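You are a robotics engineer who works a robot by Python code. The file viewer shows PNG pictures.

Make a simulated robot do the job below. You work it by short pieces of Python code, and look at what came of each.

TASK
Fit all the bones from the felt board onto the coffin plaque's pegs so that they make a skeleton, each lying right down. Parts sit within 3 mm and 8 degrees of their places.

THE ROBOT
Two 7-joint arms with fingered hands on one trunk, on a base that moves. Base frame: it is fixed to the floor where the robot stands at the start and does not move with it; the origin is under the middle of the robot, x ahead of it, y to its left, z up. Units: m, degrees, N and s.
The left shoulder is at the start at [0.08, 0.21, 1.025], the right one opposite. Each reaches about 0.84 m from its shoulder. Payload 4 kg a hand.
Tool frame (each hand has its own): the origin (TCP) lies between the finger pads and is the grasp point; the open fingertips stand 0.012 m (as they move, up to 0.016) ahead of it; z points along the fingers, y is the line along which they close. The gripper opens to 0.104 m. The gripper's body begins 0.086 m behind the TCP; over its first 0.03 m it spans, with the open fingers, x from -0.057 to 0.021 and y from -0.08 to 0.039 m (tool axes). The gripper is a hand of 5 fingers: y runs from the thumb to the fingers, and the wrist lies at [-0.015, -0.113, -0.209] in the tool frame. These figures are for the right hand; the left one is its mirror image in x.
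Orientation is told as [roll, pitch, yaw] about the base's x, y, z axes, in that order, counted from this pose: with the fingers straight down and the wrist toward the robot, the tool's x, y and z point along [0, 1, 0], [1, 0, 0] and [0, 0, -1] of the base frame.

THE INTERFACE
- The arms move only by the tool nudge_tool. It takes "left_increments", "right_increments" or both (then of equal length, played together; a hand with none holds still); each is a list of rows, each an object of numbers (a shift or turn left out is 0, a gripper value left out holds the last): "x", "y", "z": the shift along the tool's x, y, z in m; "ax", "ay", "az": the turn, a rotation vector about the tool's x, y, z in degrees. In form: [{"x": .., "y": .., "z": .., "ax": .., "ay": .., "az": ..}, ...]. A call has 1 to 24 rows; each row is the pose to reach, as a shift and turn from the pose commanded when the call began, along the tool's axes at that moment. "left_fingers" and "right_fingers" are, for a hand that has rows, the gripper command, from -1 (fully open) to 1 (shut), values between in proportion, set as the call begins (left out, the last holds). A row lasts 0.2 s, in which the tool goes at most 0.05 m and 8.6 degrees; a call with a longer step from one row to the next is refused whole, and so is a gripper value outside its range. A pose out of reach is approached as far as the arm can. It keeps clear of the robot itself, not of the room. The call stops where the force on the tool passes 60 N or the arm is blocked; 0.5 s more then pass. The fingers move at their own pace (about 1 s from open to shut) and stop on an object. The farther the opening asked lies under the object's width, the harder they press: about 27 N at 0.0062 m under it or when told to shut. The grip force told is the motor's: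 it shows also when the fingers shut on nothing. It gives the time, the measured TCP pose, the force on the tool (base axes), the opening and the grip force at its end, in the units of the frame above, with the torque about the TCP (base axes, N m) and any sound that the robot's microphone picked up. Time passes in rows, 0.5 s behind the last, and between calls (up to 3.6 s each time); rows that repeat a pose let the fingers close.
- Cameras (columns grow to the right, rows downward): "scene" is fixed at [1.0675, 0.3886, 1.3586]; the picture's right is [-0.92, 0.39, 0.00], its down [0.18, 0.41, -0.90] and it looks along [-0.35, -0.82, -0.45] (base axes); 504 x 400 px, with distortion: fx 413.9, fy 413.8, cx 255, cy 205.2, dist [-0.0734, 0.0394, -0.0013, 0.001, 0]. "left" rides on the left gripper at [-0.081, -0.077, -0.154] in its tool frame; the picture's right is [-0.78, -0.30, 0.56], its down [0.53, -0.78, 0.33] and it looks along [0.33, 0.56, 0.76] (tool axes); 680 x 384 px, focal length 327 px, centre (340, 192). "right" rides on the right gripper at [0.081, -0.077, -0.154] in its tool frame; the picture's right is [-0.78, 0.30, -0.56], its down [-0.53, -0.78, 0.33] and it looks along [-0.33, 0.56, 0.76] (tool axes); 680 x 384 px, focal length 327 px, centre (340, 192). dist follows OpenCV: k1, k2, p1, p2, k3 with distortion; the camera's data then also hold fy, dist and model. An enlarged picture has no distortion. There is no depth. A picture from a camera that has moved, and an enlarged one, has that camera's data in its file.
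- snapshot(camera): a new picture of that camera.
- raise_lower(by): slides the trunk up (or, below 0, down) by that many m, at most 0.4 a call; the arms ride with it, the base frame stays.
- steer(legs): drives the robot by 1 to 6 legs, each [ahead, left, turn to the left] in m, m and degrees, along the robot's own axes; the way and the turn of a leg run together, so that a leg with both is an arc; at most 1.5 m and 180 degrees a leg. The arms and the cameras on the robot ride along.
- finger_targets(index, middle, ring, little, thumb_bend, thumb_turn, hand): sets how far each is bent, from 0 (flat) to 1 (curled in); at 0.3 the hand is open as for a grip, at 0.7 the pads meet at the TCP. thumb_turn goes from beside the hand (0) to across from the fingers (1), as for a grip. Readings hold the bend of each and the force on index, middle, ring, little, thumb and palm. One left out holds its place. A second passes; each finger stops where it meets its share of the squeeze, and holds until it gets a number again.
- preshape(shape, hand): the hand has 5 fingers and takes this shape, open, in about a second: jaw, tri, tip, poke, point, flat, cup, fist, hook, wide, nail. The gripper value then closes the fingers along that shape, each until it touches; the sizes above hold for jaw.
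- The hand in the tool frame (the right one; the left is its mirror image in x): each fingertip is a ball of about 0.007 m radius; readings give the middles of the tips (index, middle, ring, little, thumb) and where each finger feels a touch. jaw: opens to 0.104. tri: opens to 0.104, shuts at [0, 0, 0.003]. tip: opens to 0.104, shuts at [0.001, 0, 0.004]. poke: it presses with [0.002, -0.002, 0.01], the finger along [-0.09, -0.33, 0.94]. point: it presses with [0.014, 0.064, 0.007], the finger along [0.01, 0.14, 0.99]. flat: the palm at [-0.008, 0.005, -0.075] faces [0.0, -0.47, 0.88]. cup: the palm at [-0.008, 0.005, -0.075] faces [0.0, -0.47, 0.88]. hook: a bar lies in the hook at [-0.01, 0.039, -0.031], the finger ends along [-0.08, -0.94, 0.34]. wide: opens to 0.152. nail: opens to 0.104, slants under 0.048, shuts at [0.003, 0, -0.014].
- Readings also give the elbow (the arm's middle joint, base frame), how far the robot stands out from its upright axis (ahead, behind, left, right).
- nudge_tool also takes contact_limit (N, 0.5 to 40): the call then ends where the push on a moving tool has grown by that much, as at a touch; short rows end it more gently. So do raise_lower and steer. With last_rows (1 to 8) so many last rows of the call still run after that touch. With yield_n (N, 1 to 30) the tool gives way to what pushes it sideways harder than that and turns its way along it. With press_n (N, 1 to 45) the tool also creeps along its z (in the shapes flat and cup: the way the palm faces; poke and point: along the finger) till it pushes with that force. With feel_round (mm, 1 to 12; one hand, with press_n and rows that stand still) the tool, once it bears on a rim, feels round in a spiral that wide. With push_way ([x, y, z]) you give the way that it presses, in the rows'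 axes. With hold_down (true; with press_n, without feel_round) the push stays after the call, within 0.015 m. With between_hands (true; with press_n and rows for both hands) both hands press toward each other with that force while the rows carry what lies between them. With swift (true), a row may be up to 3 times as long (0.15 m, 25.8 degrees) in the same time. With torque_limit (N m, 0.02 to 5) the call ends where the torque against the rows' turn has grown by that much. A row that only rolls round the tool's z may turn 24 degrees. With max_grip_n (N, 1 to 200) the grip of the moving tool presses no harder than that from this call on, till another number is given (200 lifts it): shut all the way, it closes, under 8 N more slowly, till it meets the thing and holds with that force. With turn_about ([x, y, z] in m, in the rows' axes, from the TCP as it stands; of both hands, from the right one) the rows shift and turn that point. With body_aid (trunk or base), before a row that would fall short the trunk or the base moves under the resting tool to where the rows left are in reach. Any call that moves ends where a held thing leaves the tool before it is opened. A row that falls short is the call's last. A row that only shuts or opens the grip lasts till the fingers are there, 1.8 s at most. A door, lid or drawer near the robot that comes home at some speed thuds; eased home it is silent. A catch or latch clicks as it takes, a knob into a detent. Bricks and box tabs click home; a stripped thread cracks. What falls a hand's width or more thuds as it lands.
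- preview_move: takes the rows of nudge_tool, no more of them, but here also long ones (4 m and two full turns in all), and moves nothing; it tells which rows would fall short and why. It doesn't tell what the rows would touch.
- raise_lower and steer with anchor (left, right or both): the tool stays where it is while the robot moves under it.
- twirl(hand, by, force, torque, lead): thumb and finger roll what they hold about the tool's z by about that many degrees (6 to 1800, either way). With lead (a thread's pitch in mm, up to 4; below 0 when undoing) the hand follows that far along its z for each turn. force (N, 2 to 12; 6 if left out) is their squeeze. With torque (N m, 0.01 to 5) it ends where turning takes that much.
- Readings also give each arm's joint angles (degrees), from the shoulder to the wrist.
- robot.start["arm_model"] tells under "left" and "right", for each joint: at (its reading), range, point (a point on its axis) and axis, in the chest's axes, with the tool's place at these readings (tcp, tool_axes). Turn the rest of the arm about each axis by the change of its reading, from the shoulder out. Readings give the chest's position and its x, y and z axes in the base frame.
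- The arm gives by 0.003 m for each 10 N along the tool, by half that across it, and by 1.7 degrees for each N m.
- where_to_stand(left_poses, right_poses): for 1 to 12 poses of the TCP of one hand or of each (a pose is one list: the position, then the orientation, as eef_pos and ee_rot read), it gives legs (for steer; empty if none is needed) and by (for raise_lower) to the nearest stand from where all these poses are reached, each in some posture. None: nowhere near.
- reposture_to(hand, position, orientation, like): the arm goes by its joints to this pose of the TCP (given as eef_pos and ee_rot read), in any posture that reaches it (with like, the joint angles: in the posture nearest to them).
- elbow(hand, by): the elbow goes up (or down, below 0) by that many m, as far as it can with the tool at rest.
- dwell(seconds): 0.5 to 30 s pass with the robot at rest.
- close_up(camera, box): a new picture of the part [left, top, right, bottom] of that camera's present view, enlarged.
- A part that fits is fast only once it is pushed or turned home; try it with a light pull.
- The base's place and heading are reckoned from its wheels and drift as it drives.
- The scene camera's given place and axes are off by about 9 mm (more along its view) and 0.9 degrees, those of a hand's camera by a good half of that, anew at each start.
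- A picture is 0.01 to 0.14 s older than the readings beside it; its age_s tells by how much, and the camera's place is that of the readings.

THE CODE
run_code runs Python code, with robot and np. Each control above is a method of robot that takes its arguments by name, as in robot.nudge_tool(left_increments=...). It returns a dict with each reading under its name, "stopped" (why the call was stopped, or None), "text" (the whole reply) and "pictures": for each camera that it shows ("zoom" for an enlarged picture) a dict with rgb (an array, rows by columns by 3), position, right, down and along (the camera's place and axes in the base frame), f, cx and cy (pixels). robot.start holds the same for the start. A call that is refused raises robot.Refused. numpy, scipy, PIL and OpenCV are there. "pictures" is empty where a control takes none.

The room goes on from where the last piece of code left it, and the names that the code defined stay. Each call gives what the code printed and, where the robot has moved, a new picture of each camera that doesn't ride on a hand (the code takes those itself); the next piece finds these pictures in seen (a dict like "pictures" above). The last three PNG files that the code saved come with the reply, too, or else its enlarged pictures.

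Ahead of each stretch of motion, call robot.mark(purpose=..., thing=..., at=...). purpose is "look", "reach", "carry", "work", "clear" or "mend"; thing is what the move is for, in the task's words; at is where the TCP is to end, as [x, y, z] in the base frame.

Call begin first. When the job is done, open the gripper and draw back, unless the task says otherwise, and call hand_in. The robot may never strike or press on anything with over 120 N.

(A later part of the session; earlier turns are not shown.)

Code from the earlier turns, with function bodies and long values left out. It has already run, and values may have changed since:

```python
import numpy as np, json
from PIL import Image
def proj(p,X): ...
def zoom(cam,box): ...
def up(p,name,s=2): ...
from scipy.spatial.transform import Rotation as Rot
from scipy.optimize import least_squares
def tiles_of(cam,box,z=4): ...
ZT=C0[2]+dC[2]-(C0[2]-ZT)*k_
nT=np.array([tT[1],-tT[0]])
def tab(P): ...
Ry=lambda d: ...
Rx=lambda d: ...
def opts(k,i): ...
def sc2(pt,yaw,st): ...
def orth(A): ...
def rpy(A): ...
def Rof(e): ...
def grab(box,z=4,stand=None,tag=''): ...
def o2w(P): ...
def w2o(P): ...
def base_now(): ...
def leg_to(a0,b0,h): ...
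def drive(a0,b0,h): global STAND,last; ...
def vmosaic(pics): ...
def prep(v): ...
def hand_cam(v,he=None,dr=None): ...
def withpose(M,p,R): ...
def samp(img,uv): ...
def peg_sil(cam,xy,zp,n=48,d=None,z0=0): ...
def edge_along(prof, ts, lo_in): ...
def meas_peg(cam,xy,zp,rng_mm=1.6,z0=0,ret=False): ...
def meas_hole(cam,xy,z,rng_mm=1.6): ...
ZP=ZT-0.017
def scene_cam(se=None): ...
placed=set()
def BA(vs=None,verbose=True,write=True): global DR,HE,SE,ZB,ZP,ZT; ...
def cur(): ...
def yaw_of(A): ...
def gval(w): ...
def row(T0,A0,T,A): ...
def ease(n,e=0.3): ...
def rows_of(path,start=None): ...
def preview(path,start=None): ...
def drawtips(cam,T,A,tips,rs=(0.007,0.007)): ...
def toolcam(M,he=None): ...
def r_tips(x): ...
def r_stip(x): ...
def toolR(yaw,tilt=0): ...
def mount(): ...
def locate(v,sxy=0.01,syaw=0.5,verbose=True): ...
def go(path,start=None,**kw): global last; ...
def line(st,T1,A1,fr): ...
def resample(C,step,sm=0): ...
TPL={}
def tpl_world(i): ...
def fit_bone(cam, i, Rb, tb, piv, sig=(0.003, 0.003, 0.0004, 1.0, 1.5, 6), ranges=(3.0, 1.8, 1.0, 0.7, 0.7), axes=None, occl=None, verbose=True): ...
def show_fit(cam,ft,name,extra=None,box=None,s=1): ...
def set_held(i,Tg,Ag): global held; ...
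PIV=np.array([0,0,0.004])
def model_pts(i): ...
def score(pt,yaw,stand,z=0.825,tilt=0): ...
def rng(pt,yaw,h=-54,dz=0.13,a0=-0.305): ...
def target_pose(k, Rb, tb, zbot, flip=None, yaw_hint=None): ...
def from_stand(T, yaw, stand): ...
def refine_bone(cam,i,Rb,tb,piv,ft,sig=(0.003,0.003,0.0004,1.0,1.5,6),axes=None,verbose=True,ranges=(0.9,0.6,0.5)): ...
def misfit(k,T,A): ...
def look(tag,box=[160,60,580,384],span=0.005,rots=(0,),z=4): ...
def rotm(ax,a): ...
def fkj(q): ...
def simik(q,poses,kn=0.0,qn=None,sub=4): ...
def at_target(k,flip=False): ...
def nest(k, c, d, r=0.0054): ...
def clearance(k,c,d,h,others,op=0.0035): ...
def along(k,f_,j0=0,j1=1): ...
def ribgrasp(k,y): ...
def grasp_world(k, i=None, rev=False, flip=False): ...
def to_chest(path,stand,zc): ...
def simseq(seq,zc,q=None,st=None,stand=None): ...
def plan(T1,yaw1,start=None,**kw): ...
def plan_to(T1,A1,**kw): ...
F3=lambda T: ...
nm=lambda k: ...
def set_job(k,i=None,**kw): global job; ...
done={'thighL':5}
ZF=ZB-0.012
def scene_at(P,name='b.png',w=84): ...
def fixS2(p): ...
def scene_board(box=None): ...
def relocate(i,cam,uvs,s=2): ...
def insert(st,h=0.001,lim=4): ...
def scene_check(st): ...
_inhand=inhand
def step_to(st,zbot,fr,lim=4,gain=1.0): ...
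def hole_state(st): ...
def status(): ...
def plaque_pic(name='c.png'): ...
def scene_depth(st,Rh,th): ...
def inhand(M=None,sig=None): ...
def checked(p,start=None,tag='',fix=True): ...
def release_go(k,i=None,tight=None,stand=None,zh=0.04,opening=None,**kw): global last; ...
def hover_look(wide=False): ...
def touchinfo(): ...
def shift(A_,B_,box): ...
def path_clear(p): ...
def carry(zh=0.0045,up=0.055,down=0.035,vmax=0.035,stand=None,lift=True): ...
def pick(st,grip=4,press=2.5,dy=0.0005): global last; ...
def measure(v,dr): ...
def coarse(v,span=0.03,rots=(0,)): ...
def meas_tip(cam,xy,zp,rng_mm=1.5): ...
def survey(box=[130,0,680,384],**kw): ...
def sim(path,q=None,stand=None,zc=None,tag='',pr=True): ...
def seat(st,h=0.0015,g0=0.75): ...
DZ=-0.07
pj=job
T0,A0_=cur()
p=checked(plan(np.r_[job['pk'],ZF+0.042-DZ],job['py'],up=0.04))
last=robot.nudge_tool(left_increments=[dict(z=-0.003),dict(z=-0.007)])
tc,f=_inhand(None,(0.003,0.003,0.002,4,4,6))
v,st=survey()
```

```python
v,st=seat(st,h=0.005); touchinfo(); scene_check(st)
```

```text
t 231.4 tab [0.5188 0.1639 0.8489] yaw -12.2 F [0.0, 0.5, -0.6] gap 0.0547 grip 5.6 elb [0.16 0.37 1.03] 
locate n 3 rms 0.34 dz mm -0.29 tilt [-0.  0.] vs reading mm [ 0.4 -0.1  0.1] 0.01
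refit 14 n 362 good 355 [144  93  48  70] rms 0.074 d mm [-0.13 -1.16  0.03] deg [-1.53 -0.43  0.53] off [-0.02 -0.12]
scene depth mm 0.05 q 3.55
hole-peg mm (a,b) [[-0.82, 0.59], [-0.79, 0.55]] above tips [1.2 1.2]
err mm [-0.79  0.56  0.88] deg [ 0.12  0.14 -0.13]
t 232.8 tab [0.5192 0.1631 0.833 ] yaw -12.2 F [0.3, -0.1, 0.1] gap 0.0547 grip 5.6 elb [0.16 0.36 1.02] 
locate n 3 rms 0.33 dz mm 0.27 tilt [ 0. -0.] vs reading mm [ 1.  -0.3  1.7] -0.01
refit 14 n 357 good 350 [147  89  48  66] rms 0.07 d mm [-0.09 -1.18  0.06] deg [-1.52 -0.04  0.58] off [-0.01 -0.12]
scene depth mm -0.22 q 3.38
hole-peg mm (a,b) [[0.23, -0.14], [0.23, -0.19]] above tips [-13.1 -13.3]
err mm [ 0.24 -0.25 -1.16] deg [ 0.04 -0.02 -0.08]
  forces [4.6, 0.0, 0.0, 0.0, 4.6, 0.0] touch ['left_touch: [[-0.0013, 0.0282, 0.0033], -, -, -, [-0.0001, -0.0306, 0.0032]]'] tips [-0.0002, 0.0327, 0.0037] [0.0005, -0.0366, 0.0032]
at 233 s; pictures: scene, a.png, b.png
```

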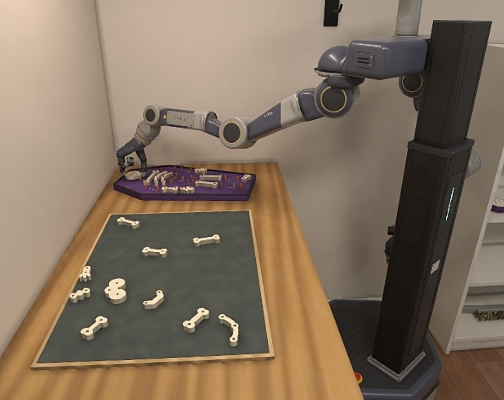

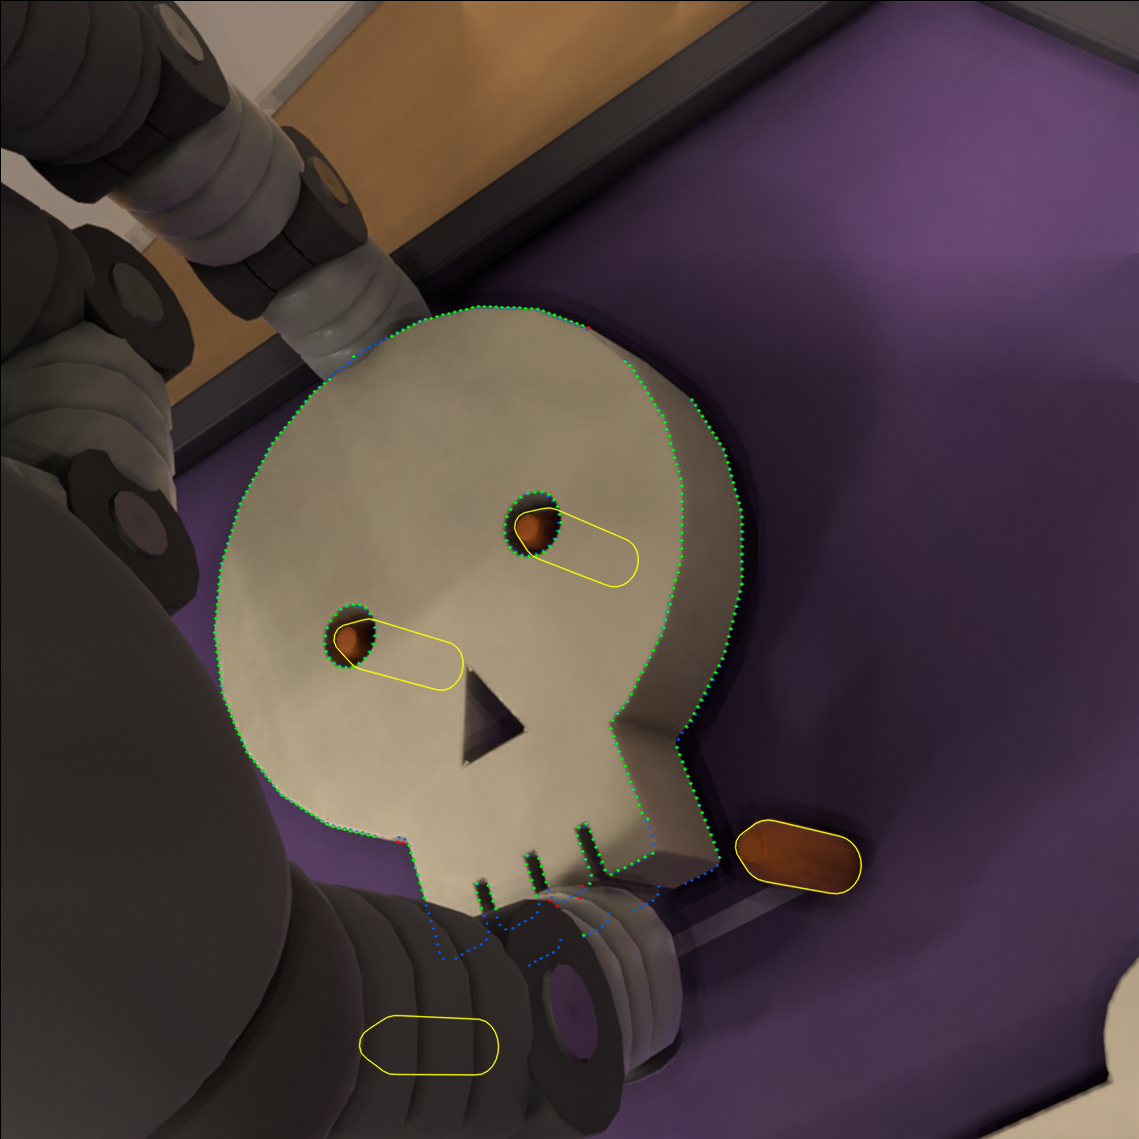

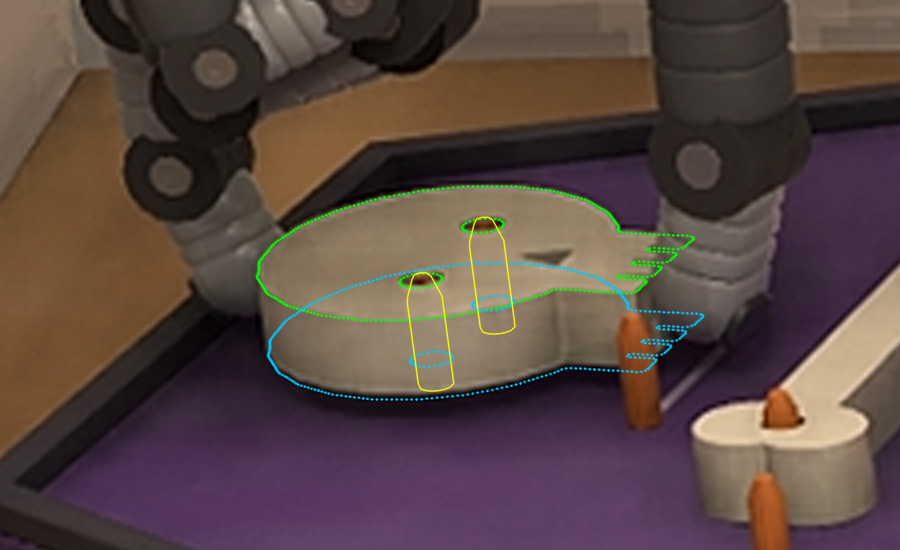

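```python
release_go('jaw',tight=0.006); job['box']=[270,185,420,310]; v,st=hover_look(); cp=plaque_pic()
tc,f=pick(st); carry(zh=0.005); v,st=survey(); scene_check(st)
```

```text
job jaw 12 pick [0.354 0.839] -34 place [0.476 0.173] -13 w 11.7
                 n24 err 0/0 elbclr 0.111 elb b 0.36 minmarg 3 j1 q [104, 66, 1, 29, 37, -91, -83]
aim fix mm [-3.1 -0.4 -1.5]
t 234.7 tab [0.5192 0.1634 0.8537] yaw -12.2 F [0.2, 1.2, 0.7] gap 0.0656 grip 0.1 elb [0.16 0.36 1.03] 
                 n20 err 0/0 elbclr 0.111 elb b 0.37 minmarg 3 j1 q [104, 66, 2, 29, 36, -91, -83]
aim fix mm [-2.8 -0.3  0.5]
t 239.3 tab [0.3542 0.8409 0.8514] yaw -34.0 F [0.1, 0.1, -0.8] gap 0.0272 grip 0.0 elb [0.08 0.68 1.02] 
refit 12 n 285 good 277 [94 70 48 65] rms 0.093 d mm [-0.19  0.93 -0.05] deg [-0.03 -0.03  0.04] off [-0.06 -0.08]
to go (tool mm) [-1.6 -0.9 29.8]
t 240.5 tab [0.3518 0.8391 0.8221] yaw -34.0 F [-0.4, 0.9, 1.9] gap 0.0271 grip 0.0 elb [0.08 0.68 1.01] 
  forces [0.1, 0.0, 0.0, 0.0, 1.6, 0.0] touch ['left_touch: [-, -, -, -, [-0.0046, -0.0239, 0.0118]]'] tips [0.0009, 0.0202, 0.0048] [-0.0002, -0.0221, 0.0032]
t 242.2 tab [0.3521 0.8389 0.8216] yaw -34.0 F [-0.1, 0.6, 0.8] gap 0.0085 grip 4.4 elb [0.08 0.68 1.01] 
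  forces [4.3, 0.0, 0.0, 0.1, 4.4, 0.1] touch ['left_touch: [[-0.0008, 0.0077, 0.005], -, -, -, [-0.0004, -0.0062, 0.004]]'] tips [-0.0008, 0.0108, 0.0048] [-0.0004, -0.0107, 0.0034]
refit 12 n 193 good 188 [49 53 46 40] rms 0.091 d mm [1.99 0.51 0.24] deg [-0.02  0.48  1.43] off [-0.05 -0.1 ]
clear over pegs 26.3
                 n26 err 0/0 elbclr 0.098 elb b 0.39 minmarg 3 j1 q [29, 57, -17, 47, -1, -68, 26]
aim fix mm [-4.   0.9  2.3]
t 248.3 tab [0.4749 0.1719 0.8535] yaw -11.7 F [-0.2, -0.1, -0.2] gap 0.0045 grip 4.1 elb [0.13 0.39 0.97] 
locate n 11 rms 1.21 dz mm 0.9 tilt [-0.02 -0.02] vs reading mm [ 0.3 -0.2  0.6] -0.1
refit 12 n 19 good 16 [4 4 2 6] rms 0.084 d mm [-1.2  -0.35  0.01] deg [-0.95 -0.78  0.47] off [ 0.01 -0.01]
scene depth mm 2.7 q 1.54
hole-peg mm (a,b) [[-1.65, -2.19], [-1.3, -2.37]] above tips [5.6 6.1]
at 248 s; pictures: scene, d.png, a.png, b.png
```

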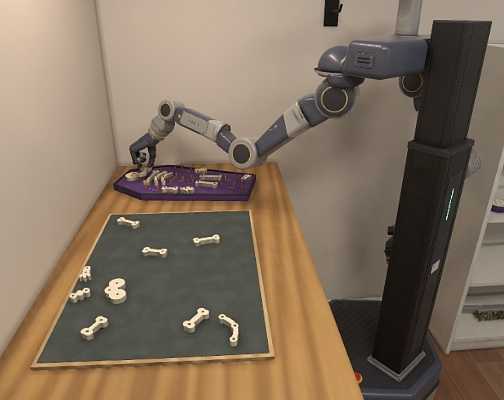

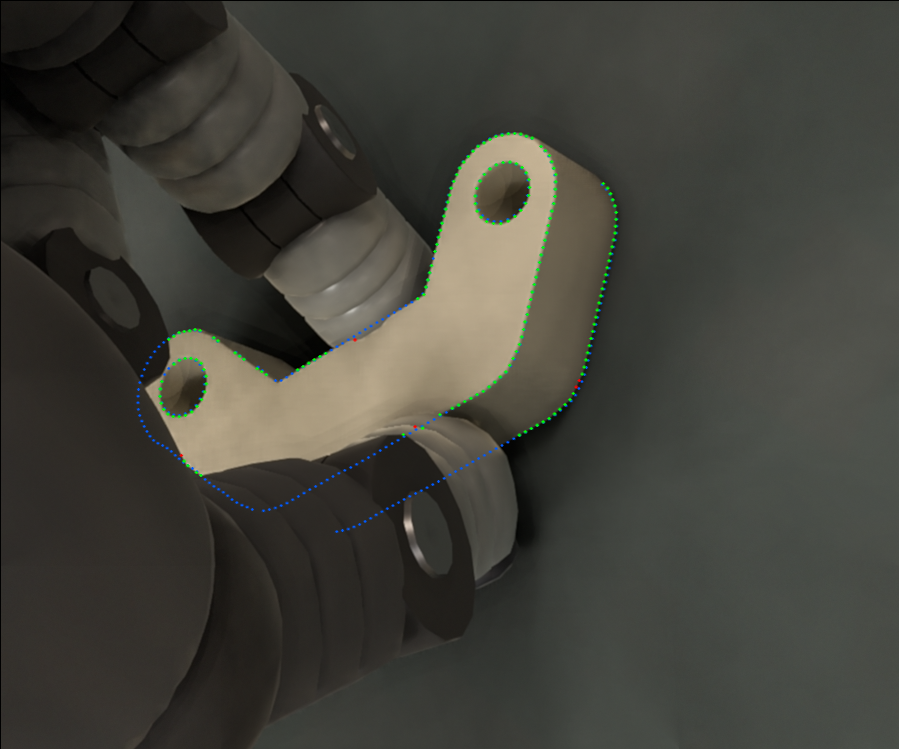

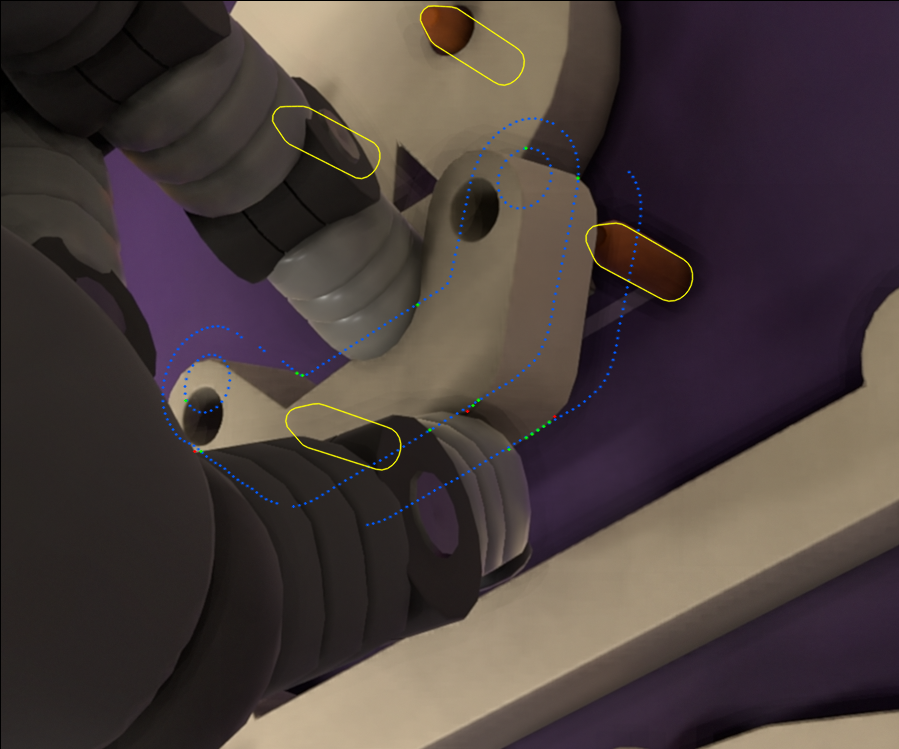

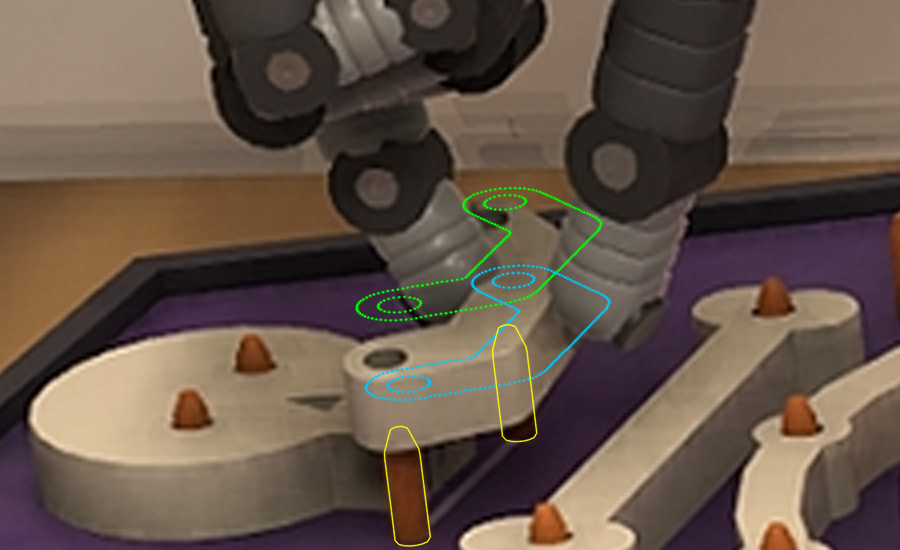

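```python
M=vmosaic(tiles_of('left',held['box'],6)); tcj=toolcam(M)
zs=withpose(scene_at(st[0]),*scene_cam())
H=TPL[12]['H']; H3=np.c_[H,np.zeros(2)]; nomH=H3@held['R0'].T+held['t0']; print(np.round(nomH*1000,1))
jl=int(np.argmax(nomH[:,0])); uv={jl:(203,416),1-jl:(475,209)}
R,t=held['R0'],held['t0']; best=[]
for roll in(0,8,16,24):
  for pit in(-10,0,10,20):
    Rm_=Rot.from_rotvec(np.radians([roll,pit,0])).as_matrix()
    def f_(x):
        Rr=Rot.from_rotvec([0,0,x[3]]).as_matrix()@Rm_; W=(nomH-PIV)@Rr.T+PIV+x[:3]
        return np.r_[np.concatenate([proj(tcj,W[j])-uv[j] for j in(0,1)]),(x[2]-0.001)/0.0005]
    s=least_squares(f_,np.zeros(4),x_scale=0.001); x=s.x; Rr=Rot.from_rotvec([0,0,x[3]]).as_matrix()@Rm_; R1=Rr@R; t1=Rr@(t-PIV)+PIV+x[:3]
    ft_=dict(x=np.zeros(8))
    try: g=refine_bone(tcj,12,R1,t1,PIV,ft_,sig=(.003,.003,.003,8,8,6),ranges=(1.6,1.2,.9,.7,.6,.5),verbose=False); best.append((g['good'].sum(),roll,pit,g))
    except Exception as e: pass
best.sort(key=lambda b:-b[0])
for b_ in best[:4]:
    g=b_[3]; print(b_[:3],np.round(Rot.from_matrix(g['R']@R.T).as_rotvec(degrees=True),1),np.round((H3@g['R'].T+g['t'])*1000,1).tolist())
g=best[0][3]; show_fit(tcj,g,'a.png'); held['R'],held['t']=g['R'],g['t']; print(scene_depth(st,g['R'],g['t'])[:2]); misfit('jaw',*st); scene_check(st); touchinfo()
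```

```text
[[ 20.1  10.6   0.7]
 [-19.9  10.6   0.7]]
(np.int64(142), 0, -10) [-2.3 -8.4  0.3] [[25.1, 11.6, 7.9], [-14.5, 11.3, 2.1]]
(np.int64(139), 8, -10) [-2.  -8.2  0.3] [[25.3, 11.7, 8.0], [-14.4, 11.4, 2.3]]
(np.int64(132), 16, -10) [-2.  -8.2  0.3] [[25.3, 11.7, 8.1], [-14.4, 11.4, 2.4]]
(np.int64(125), 0, 0) [-1.9 -8.   0.2] [[25.6, 11.9, 8.5], [-14.1, 11.7, 3.0]]
(np.float64(-0.0010250382706154426), np.float32(1.6092236))
hole-peg mm (a,b) [[0.91, 2.1], [1.22, 2.35]] above tips [-1.3  4.4]
  forces [4.0, 0.1, 0.1, 0.0, 4.1, 0.1] touch ['left_touch: [[-0.0017, 0.0068, 0.004], -, -, -, [-0.0003, -0.0059, 0.0042]]'] tips [-0.0008, 0.0108, 0.0048] [-0.0009, -0.012, 0.0041]
at 248 s; pictures: a.png, b.png
```

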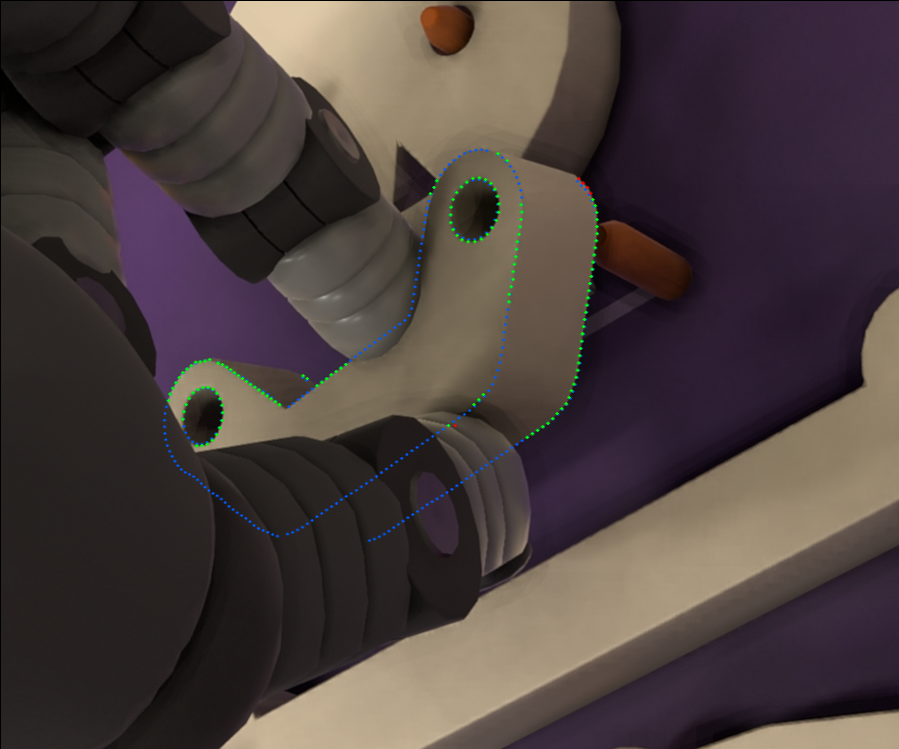

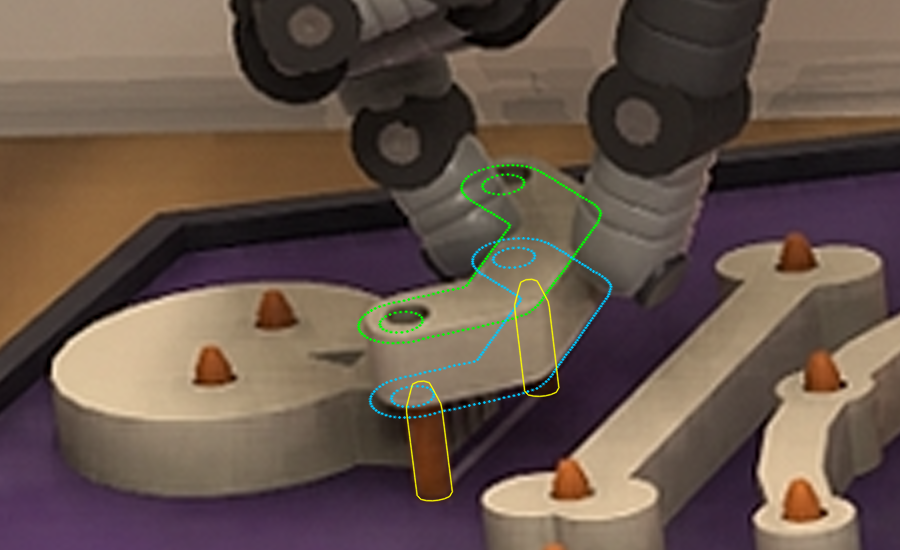

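```python
held['R0'],held['t0']=held['R'].copy(),held['t'].copy()
v,st=survey(); scene_check(st)
print(Rot.from_matrix(held['R']@np.diag([1,-1,-1])).as_euler('xyz',degrees=True), held['t'])
z=robot.snapshot(camera='left')['pictures']['left']; Image.fromarray(z['rgb']).resize((1360,768),Image.LANCZOS).save('c.png')
```

```text
locate n 11 rms 1.26 dz mm 0.89 tilt [-0.01 -0.02] vs reading mm [ 0.3 -0.2  0.6] -0.1
refit 12 n 151 good 145 [22 37 44 42] rms 0.081 d mm [0.04 0.04 0.05] deg [ 0.1   0.04 -0.01] off [-0.04 -0.11]
scene depth mm -1.11 q 1.63
refit 12 n 151 good 149 [22 37 44 46] rms 0.099 d mm [0.13 0.14 0.18] deg [-0.16 -0.3   0.11] off [-0.07 -0.1 ]
hole-peg mm (a,b) [[0.55, 1.73], [0.78, 2.02]] above tips [-0.7  5.2]
[-6.34171701 -6.05052308 38.48545987] [0.00498035 0.01109711 0.00434576]
at 248 s; pictures: a.png, b.png, c.png
```

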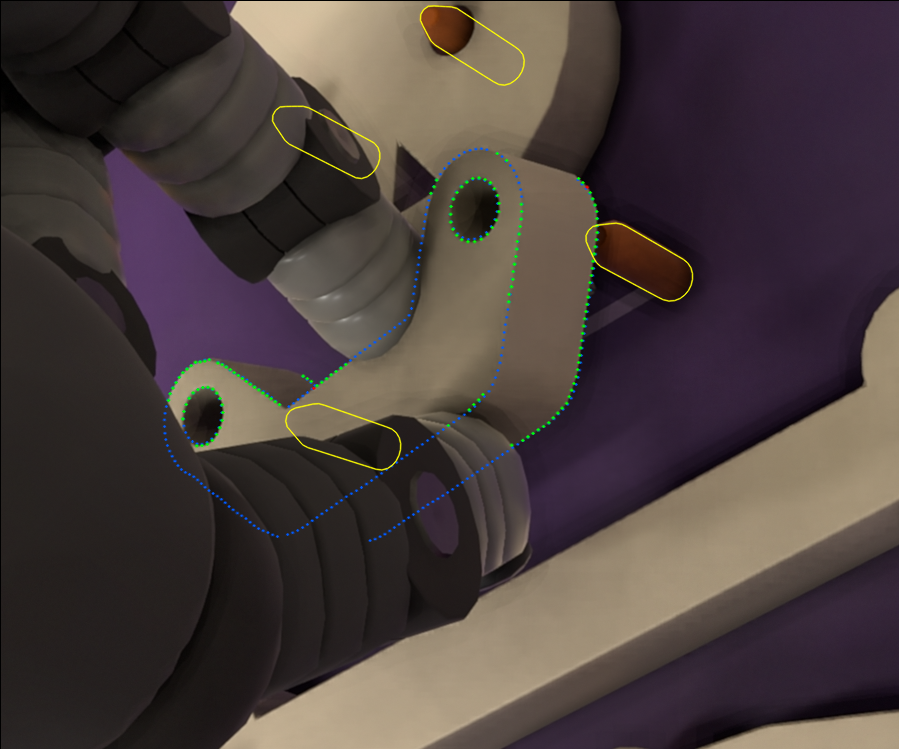

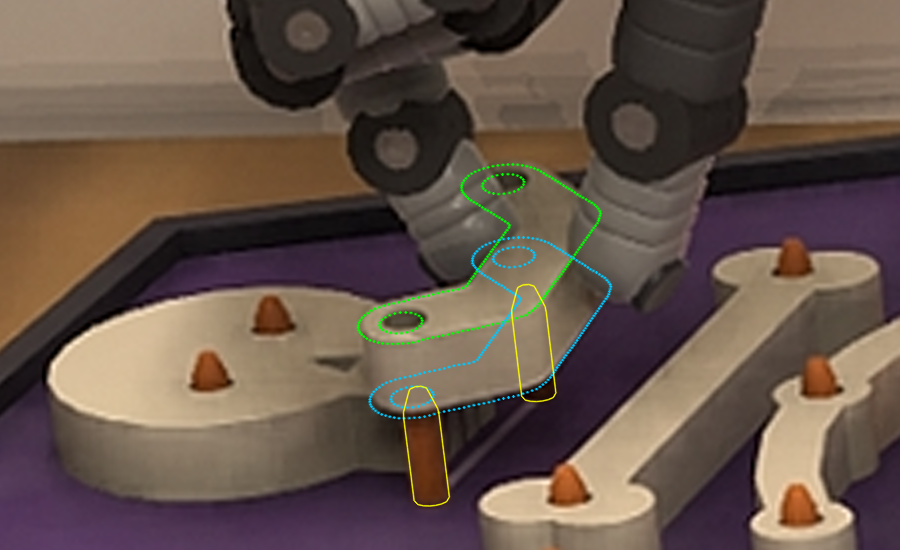

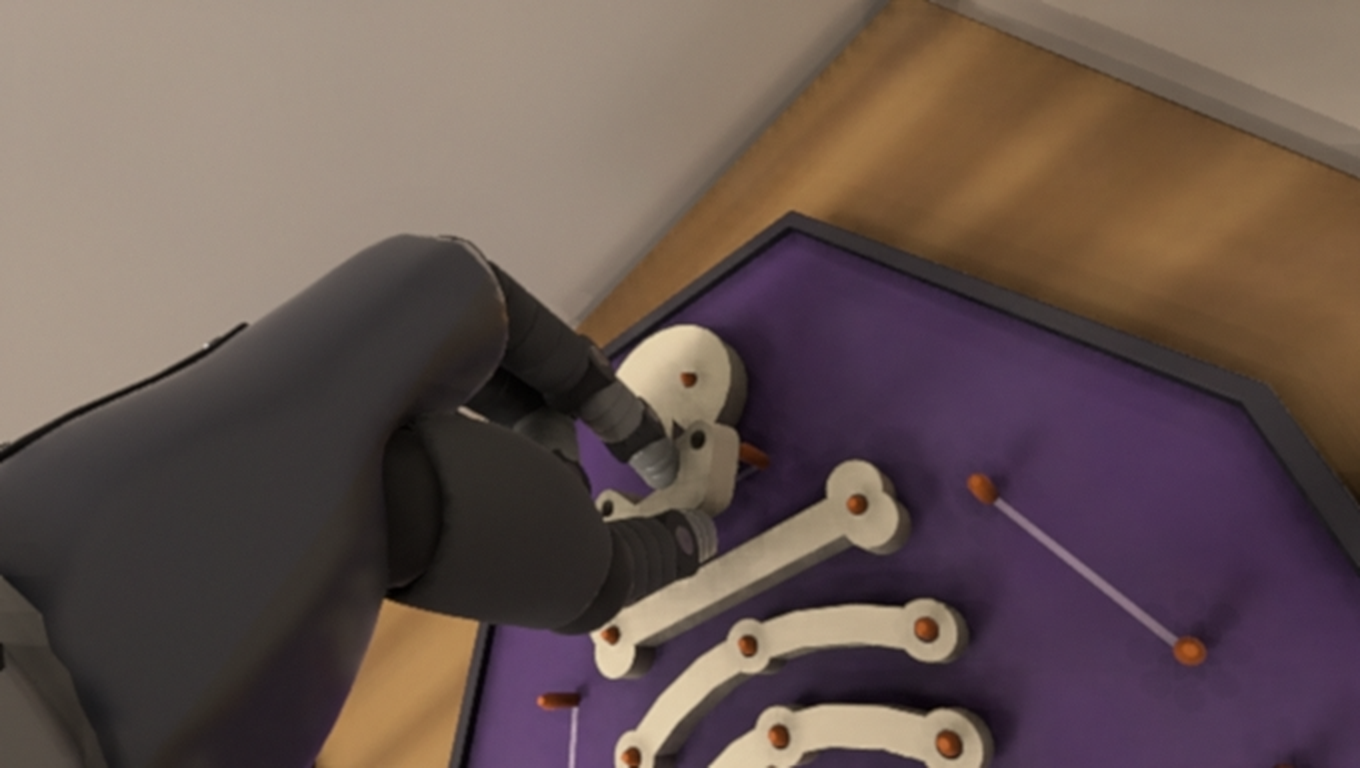

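```python
Tp,Ap,_=target_pose(job['k'],held['R'],held['t'],ZT+0.0003,flip=held['flip'])
print(np.round(np.r_[tab(Tp),Tp[2]],4),np.round(Rot.from_matrix(st[1].T@Ap).as_rotvec(degrees=True),1))
pth=line(st,Tp,Ap,[(.3,.3),(.6,.6),(.85,.85),(1,1)])
for T_,A_ in pth: misfit('jaw',T_,A_)
checked(pth,start=st,fix=False)
Tq,Aq,_=target_pose(job['k'],held['R'],held['t'],ZP+0.008,flip=held['flip'])
tips=np.array(last['left_fingertips'])@Aq.T+Tq
print(np.round(np.c_[tab(tips),tips[:,2]-ZP],4))
```

```text
[0.4747 0.1676 0.852 ] [2.3 8.5 0.6]
hole-peg mm (a,b) [[0.39, 1.28], [0.54, 1.36]] above tips [-0.5  3.7]
hole-peg mm (a,b) [[0.22, 0.78], [0.3, 0.73]] above tips [-0.2  2.2]
hole-peg mm (a,b) [[0.09, 0.33], [0.11, 0.23]] above tips [0.1 1. ]
hole-peg mm (a,b) [[0.01, 0.05], [-0.01, -0.05]] above tips [0.3 0.3]
                 n4 err 0/0 elbclr 0.171 elb b 0.37 minmarg 37 j4 q [26, 62, -20, 39, -6, -71, 27]
[[0.4851 0.1652 0.0187]
 [0.4736 0.169  0.0795]
 [0.4746 0.1834 0.0893]
 [0.4765 0.1944 0.0971]
 [0.4628 0.1698 0.0198]]
at 248 s; pictures: scene
```

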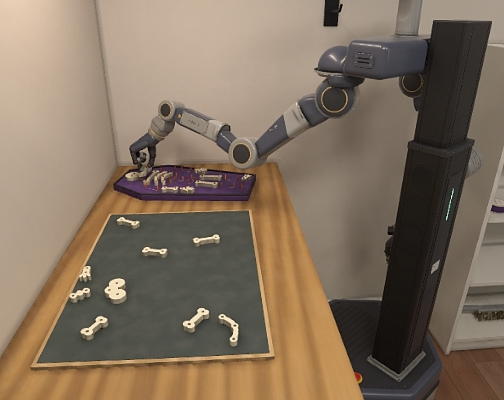

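```python
robot.mark(purpose='carry',thing='jaw to its pegs',at=F3(Tq))
v,st=step_to(st,ZT+0.0002,[(.3,.3),(.6,.6),(.85,.85),(1,1)],lim=3,gain=0.97)
scene_check(st); touchinfo()
```

```text
t 249.5 tab [0.4739 0.1673 0.8522] yaw -12.2 F [-0.1, 0.4, -0.8] gap 0.0045 grip 4.1 elb [0.14 0.37 0.99] 
locate n 11 rms 1.14 dz mm -0.27 tilt [-0.05  0.03] vs reading mm [ 1.4 -0.7  0.2] -0.07
refit 12 n 163 good 159 [19 48 44 48] rms 0.095 d mm [0.11 0.12 0.19] deg [-0.23 -0.29  0.13] off [-0.08 -0.09]
scene depth mm -0.53 q 1.74
refit 12 n 162 good 157 [19 48 44 46] rms 0.097 d mm [0.12 0.14 0.22] deg [-0.34 -0.42  0.16] off [-0.09 -0.08]
hole-peg mm (a,b) [[0.59, -0.67], [0.47, -0.75]] above tips [0.8 1.1]
err mm [ 0.67 -0.42  0.57] deg [-0.01 -0.39  0.08]
  forces [4.1, 0.0, 0.0, 0.0, 4.0, 0.0] touch ['left_touch: [[-0.0017, 0.0065, 0.0042], -, -, -, [-0.0007, -0.0056, 0.0034]]'] tips [-0.0008, 0.0108, 0.0048] [-0.0009, -0.012, 0.0041]
at 250 s; pictures: scene, a.png, b.png
```

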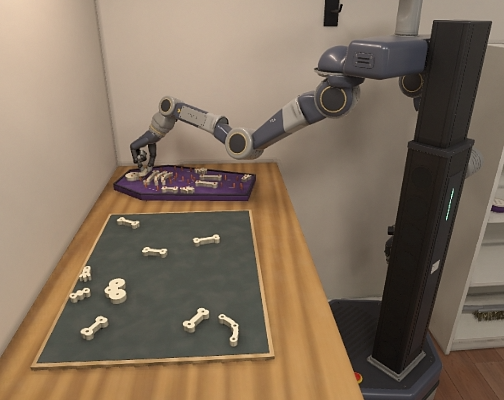

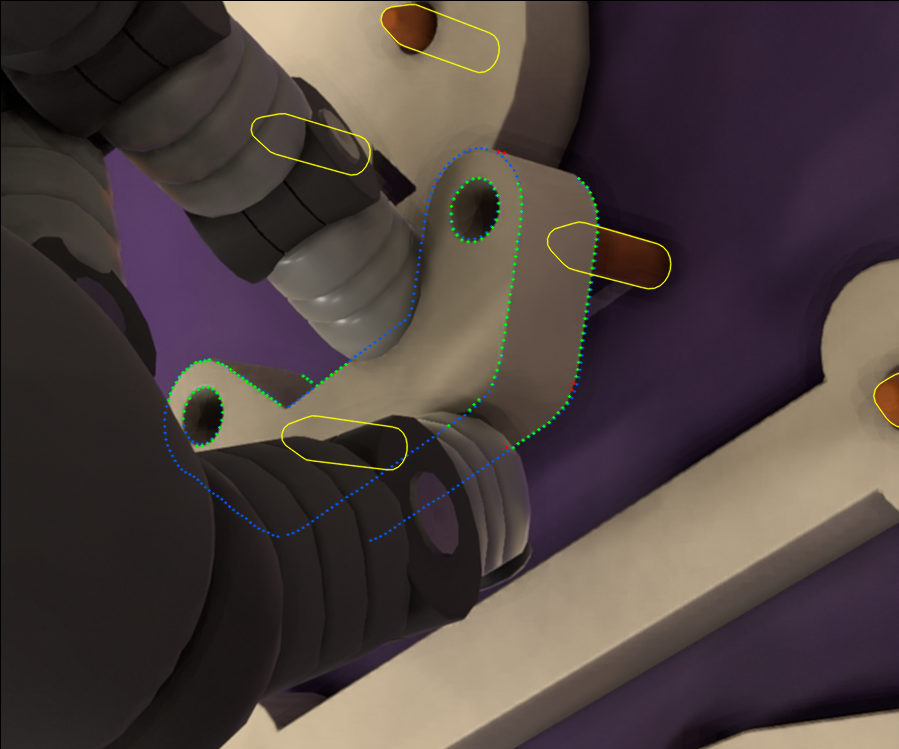

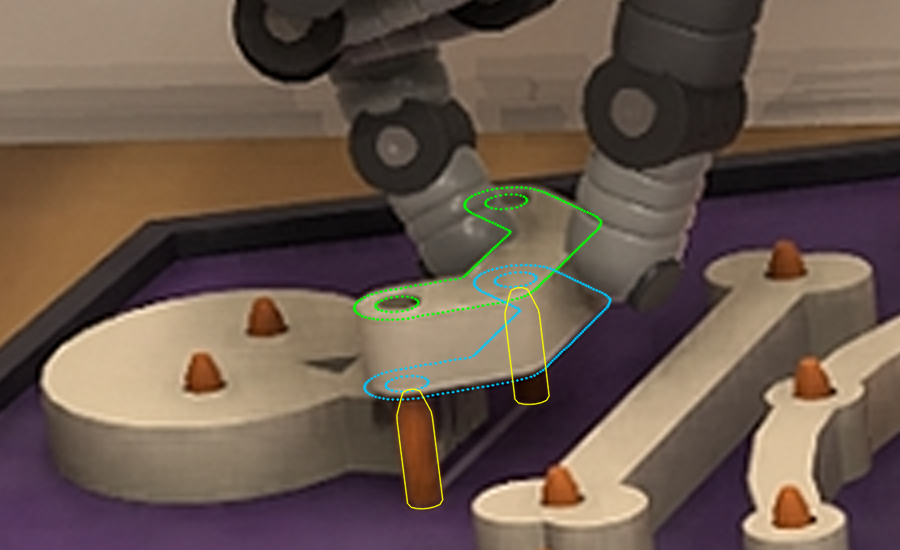

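```python
v,st=step_to(st,ZP+0.0095,[(1,.15),(1,.4),(1,.7),(1,1)],lim=3,gain=0.85)
scene_check(st); touchinfo()
```

```text
t 250.6 tab [0.4747 0.1664 0.8445] yaw -12.2 F [0.2, 0.1, -0.1] gap 0.0056 grip 3.6 elb [0.14 0.36 0.99] 
locate n 9 rms 1.12 dz mm 0.79 tilt [-0.04 -0.02] vs reading mm [ 1.3  0.2 -0.1] -0.04
refit 12 n 171 good 168 [41 52 41 34] rms 0.093 d mm [0.32 0.13 0.16] deg [ 0.89  1.96 -0.15] off [-0.08 -0.07]
scene depth mm -0.5 q 1.94
refit 12 n 172 good 167 [41 52 40 34] rms 0.093 d mm [0.36 0.16 0.2 ] deg [ 0.86  1.87 -0.09] off [-0.09 -0.06]
hole-peg mm (a,b) [[0.71, 0.04], [0.86, -0.06]] above tips [-6.  -7.7]
err mm [ 1.01 -0.68  0.43] deg [-0.02  0.13  0.12]
  forces [3.8, 0.0, 0.1, 0.0, 4.3, 0.1] touch ['left_touch: [[-0.0011, 0.0057, 0.0043], -, -, -, [0.0007, -0.0052, 0.0037]]'] tips [-0.0008, 0.0108, 0.0048] [-0.0009, -0.012, 0.0041]
at 251 s; pictures: scene, a.png, b.png
```

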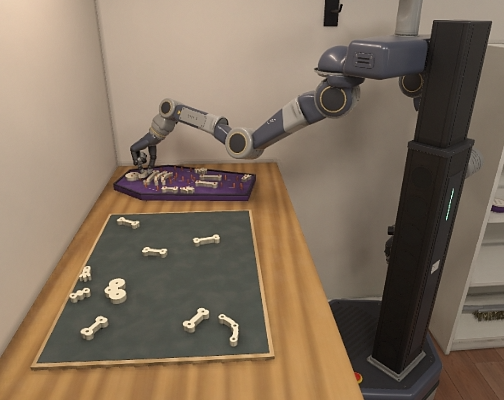

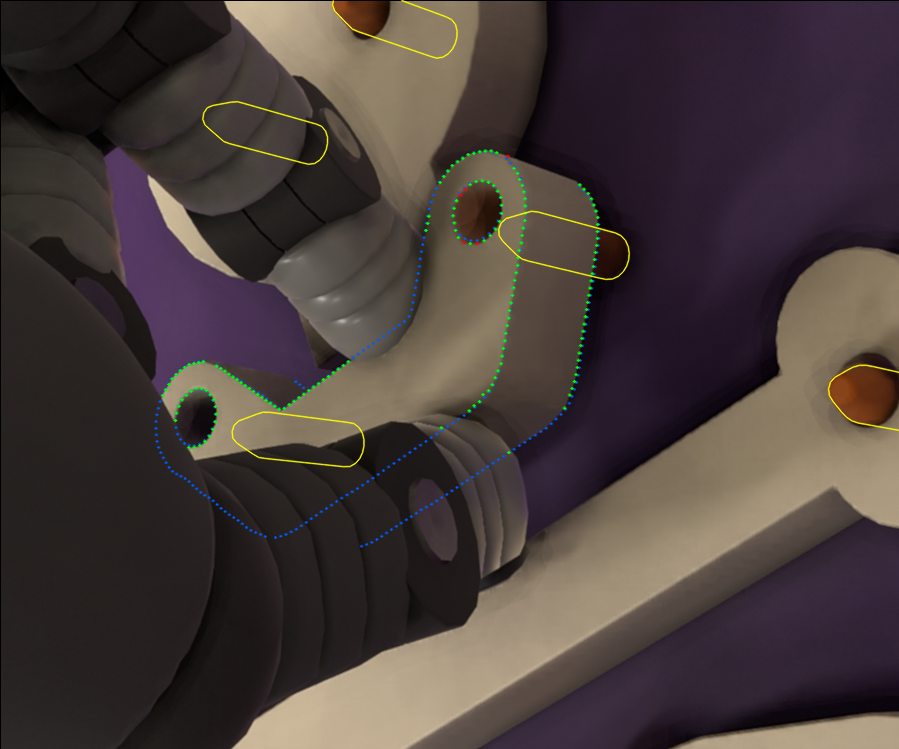

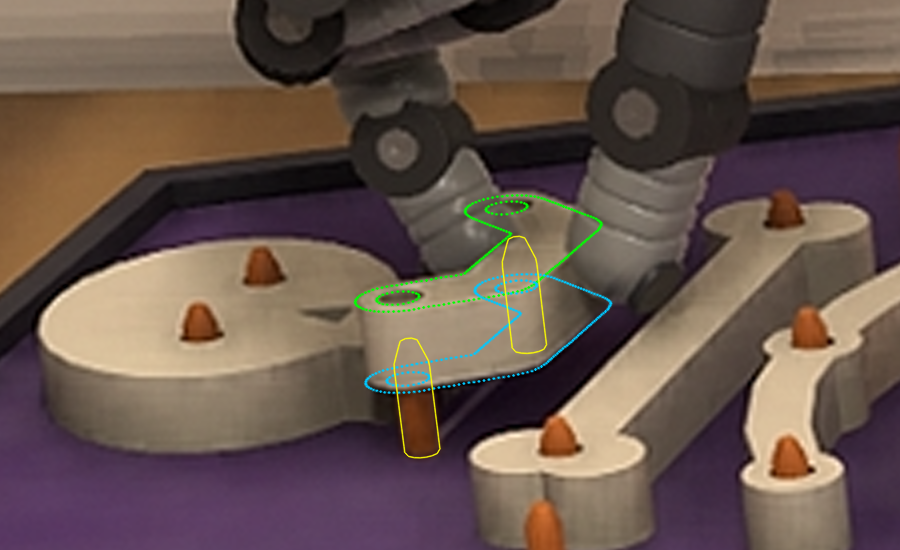

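```python
T0,A0_=cur()
go([(T0+[0,0,-0.0015]-0.0004*np.r_[nT,0],A0_),(T0+[0,0,-0.003]-0.0006*np.r_[nT,0],A0_)],contact_limit=2)
touchinfo()
v,st=survey(sig=(0.003,0.003,0.0012,4,3,6)); scene_check(st)
```

```text
t 251.7 tab [0.4728 0.1676 0.8422] yaw -12.2 F [0.6, 0.9, 0.1] gap 0.0058 grip 4.6 elb [0.14 0.37 0.99] STOP stopped in row 2 (left hand): the force on the tool changed by as much
  forces [4.0, 0.1, 0.0, 0.0, 4.3, 0.0] touch ['left_touch: [[-0.0014, 0.0058, 0.0032], -, -, -, [-0.0008, -0.0055, 0.0036]]'] tips [-0.0008, 0.0108, 0.0048] [-0.0002, -0.0108, 0.0035]
locate n 8 rms 0.97 dz mm 1.11 tilt [-0.04  0.05] vs reading mm [ 1.9 -1.4  1.2] -0.07
refit 12 n 173 good 168 [42 52 41 33] rms 0.093 d mm [0.64 0.54 0.18] deg [0.93 2.61 0.59] off [-0.1  -0.06]
scene depth mm -0.48 q 2.03
refit 12 n 175 good 169 [42 52 41 34] rms 0.097 d mm [0.69 0.56 0.22] deg [0.9  2.53 0.64] off [-0.1  -0.05]
hole-peg mm (a,b) [[0.49, -0.09], [0.11, -0.05]] above tips [-6.5 -8.6]
at 252 s; pictures: scene, a.png, b.png
```

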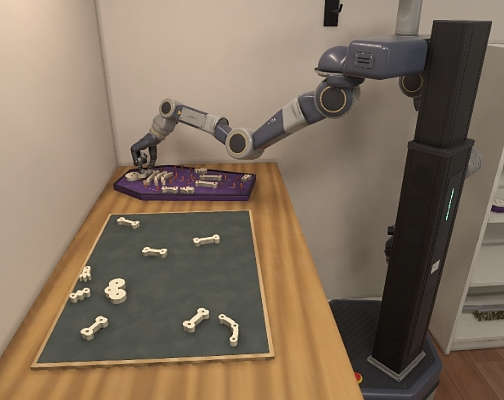

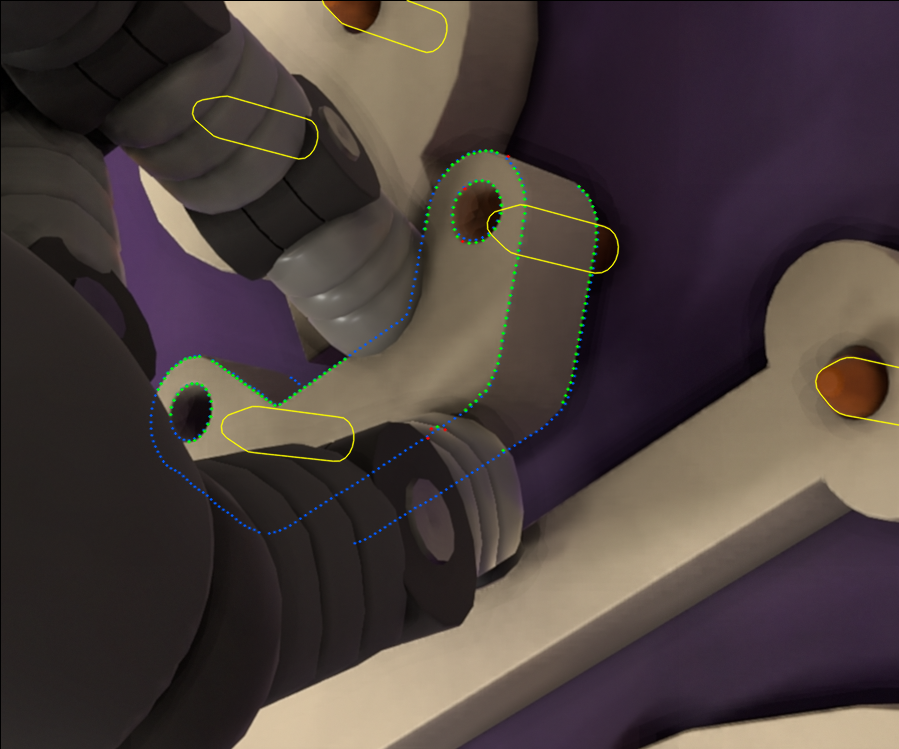

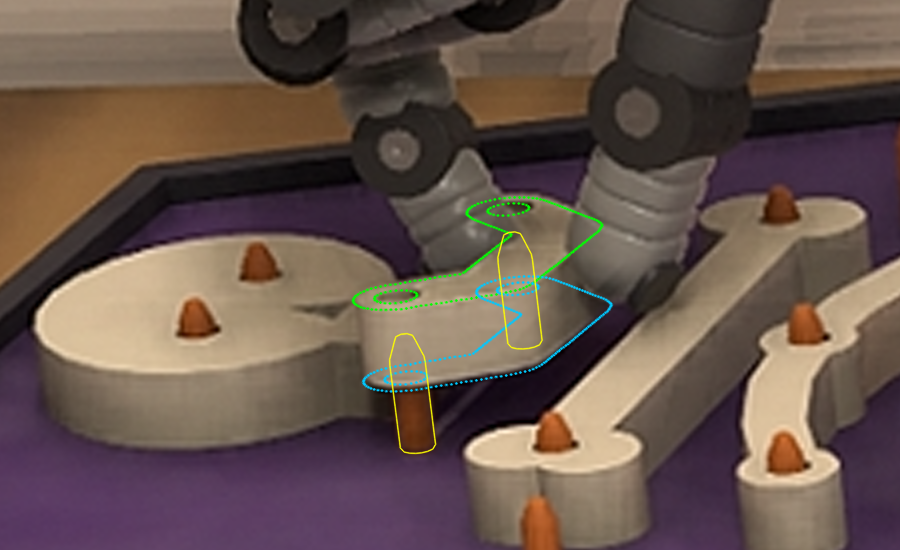

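```python
T0,A0_=cur()
robot.mark(purpose='clear',thing='jaw',at=F3(T0+[0,0,0.004]))
go([(T0,A0_),(T0+[0,0,0.001],A0_),(T0+[0,0,0.004],A0_)],left_fingers=gval(job['w']+0.006))
touchinfo()
scene_at(np.r_[job['pl'],ZP+0.012],'b.png',w=70)
z=zoom('left',[250,150,450,310]); up(z,'a.png')
```

```text
t 253.4 tab [0.4737 0.1668 0.8452] yaw -12.2 F [0.1, 0.4, -0.1] gap 0.0191 grip 0.1 elb [0.14 0.37 0.99] 
  forces [0.0, 0.0, 0.1, 0.0, 0.0, 0.1] touch [] tips [0.0, 0.017, 0.0038] [-0.0001, -0.0178, 0.0024]
at 253 s; pictures: scene, b.png, a.png
```

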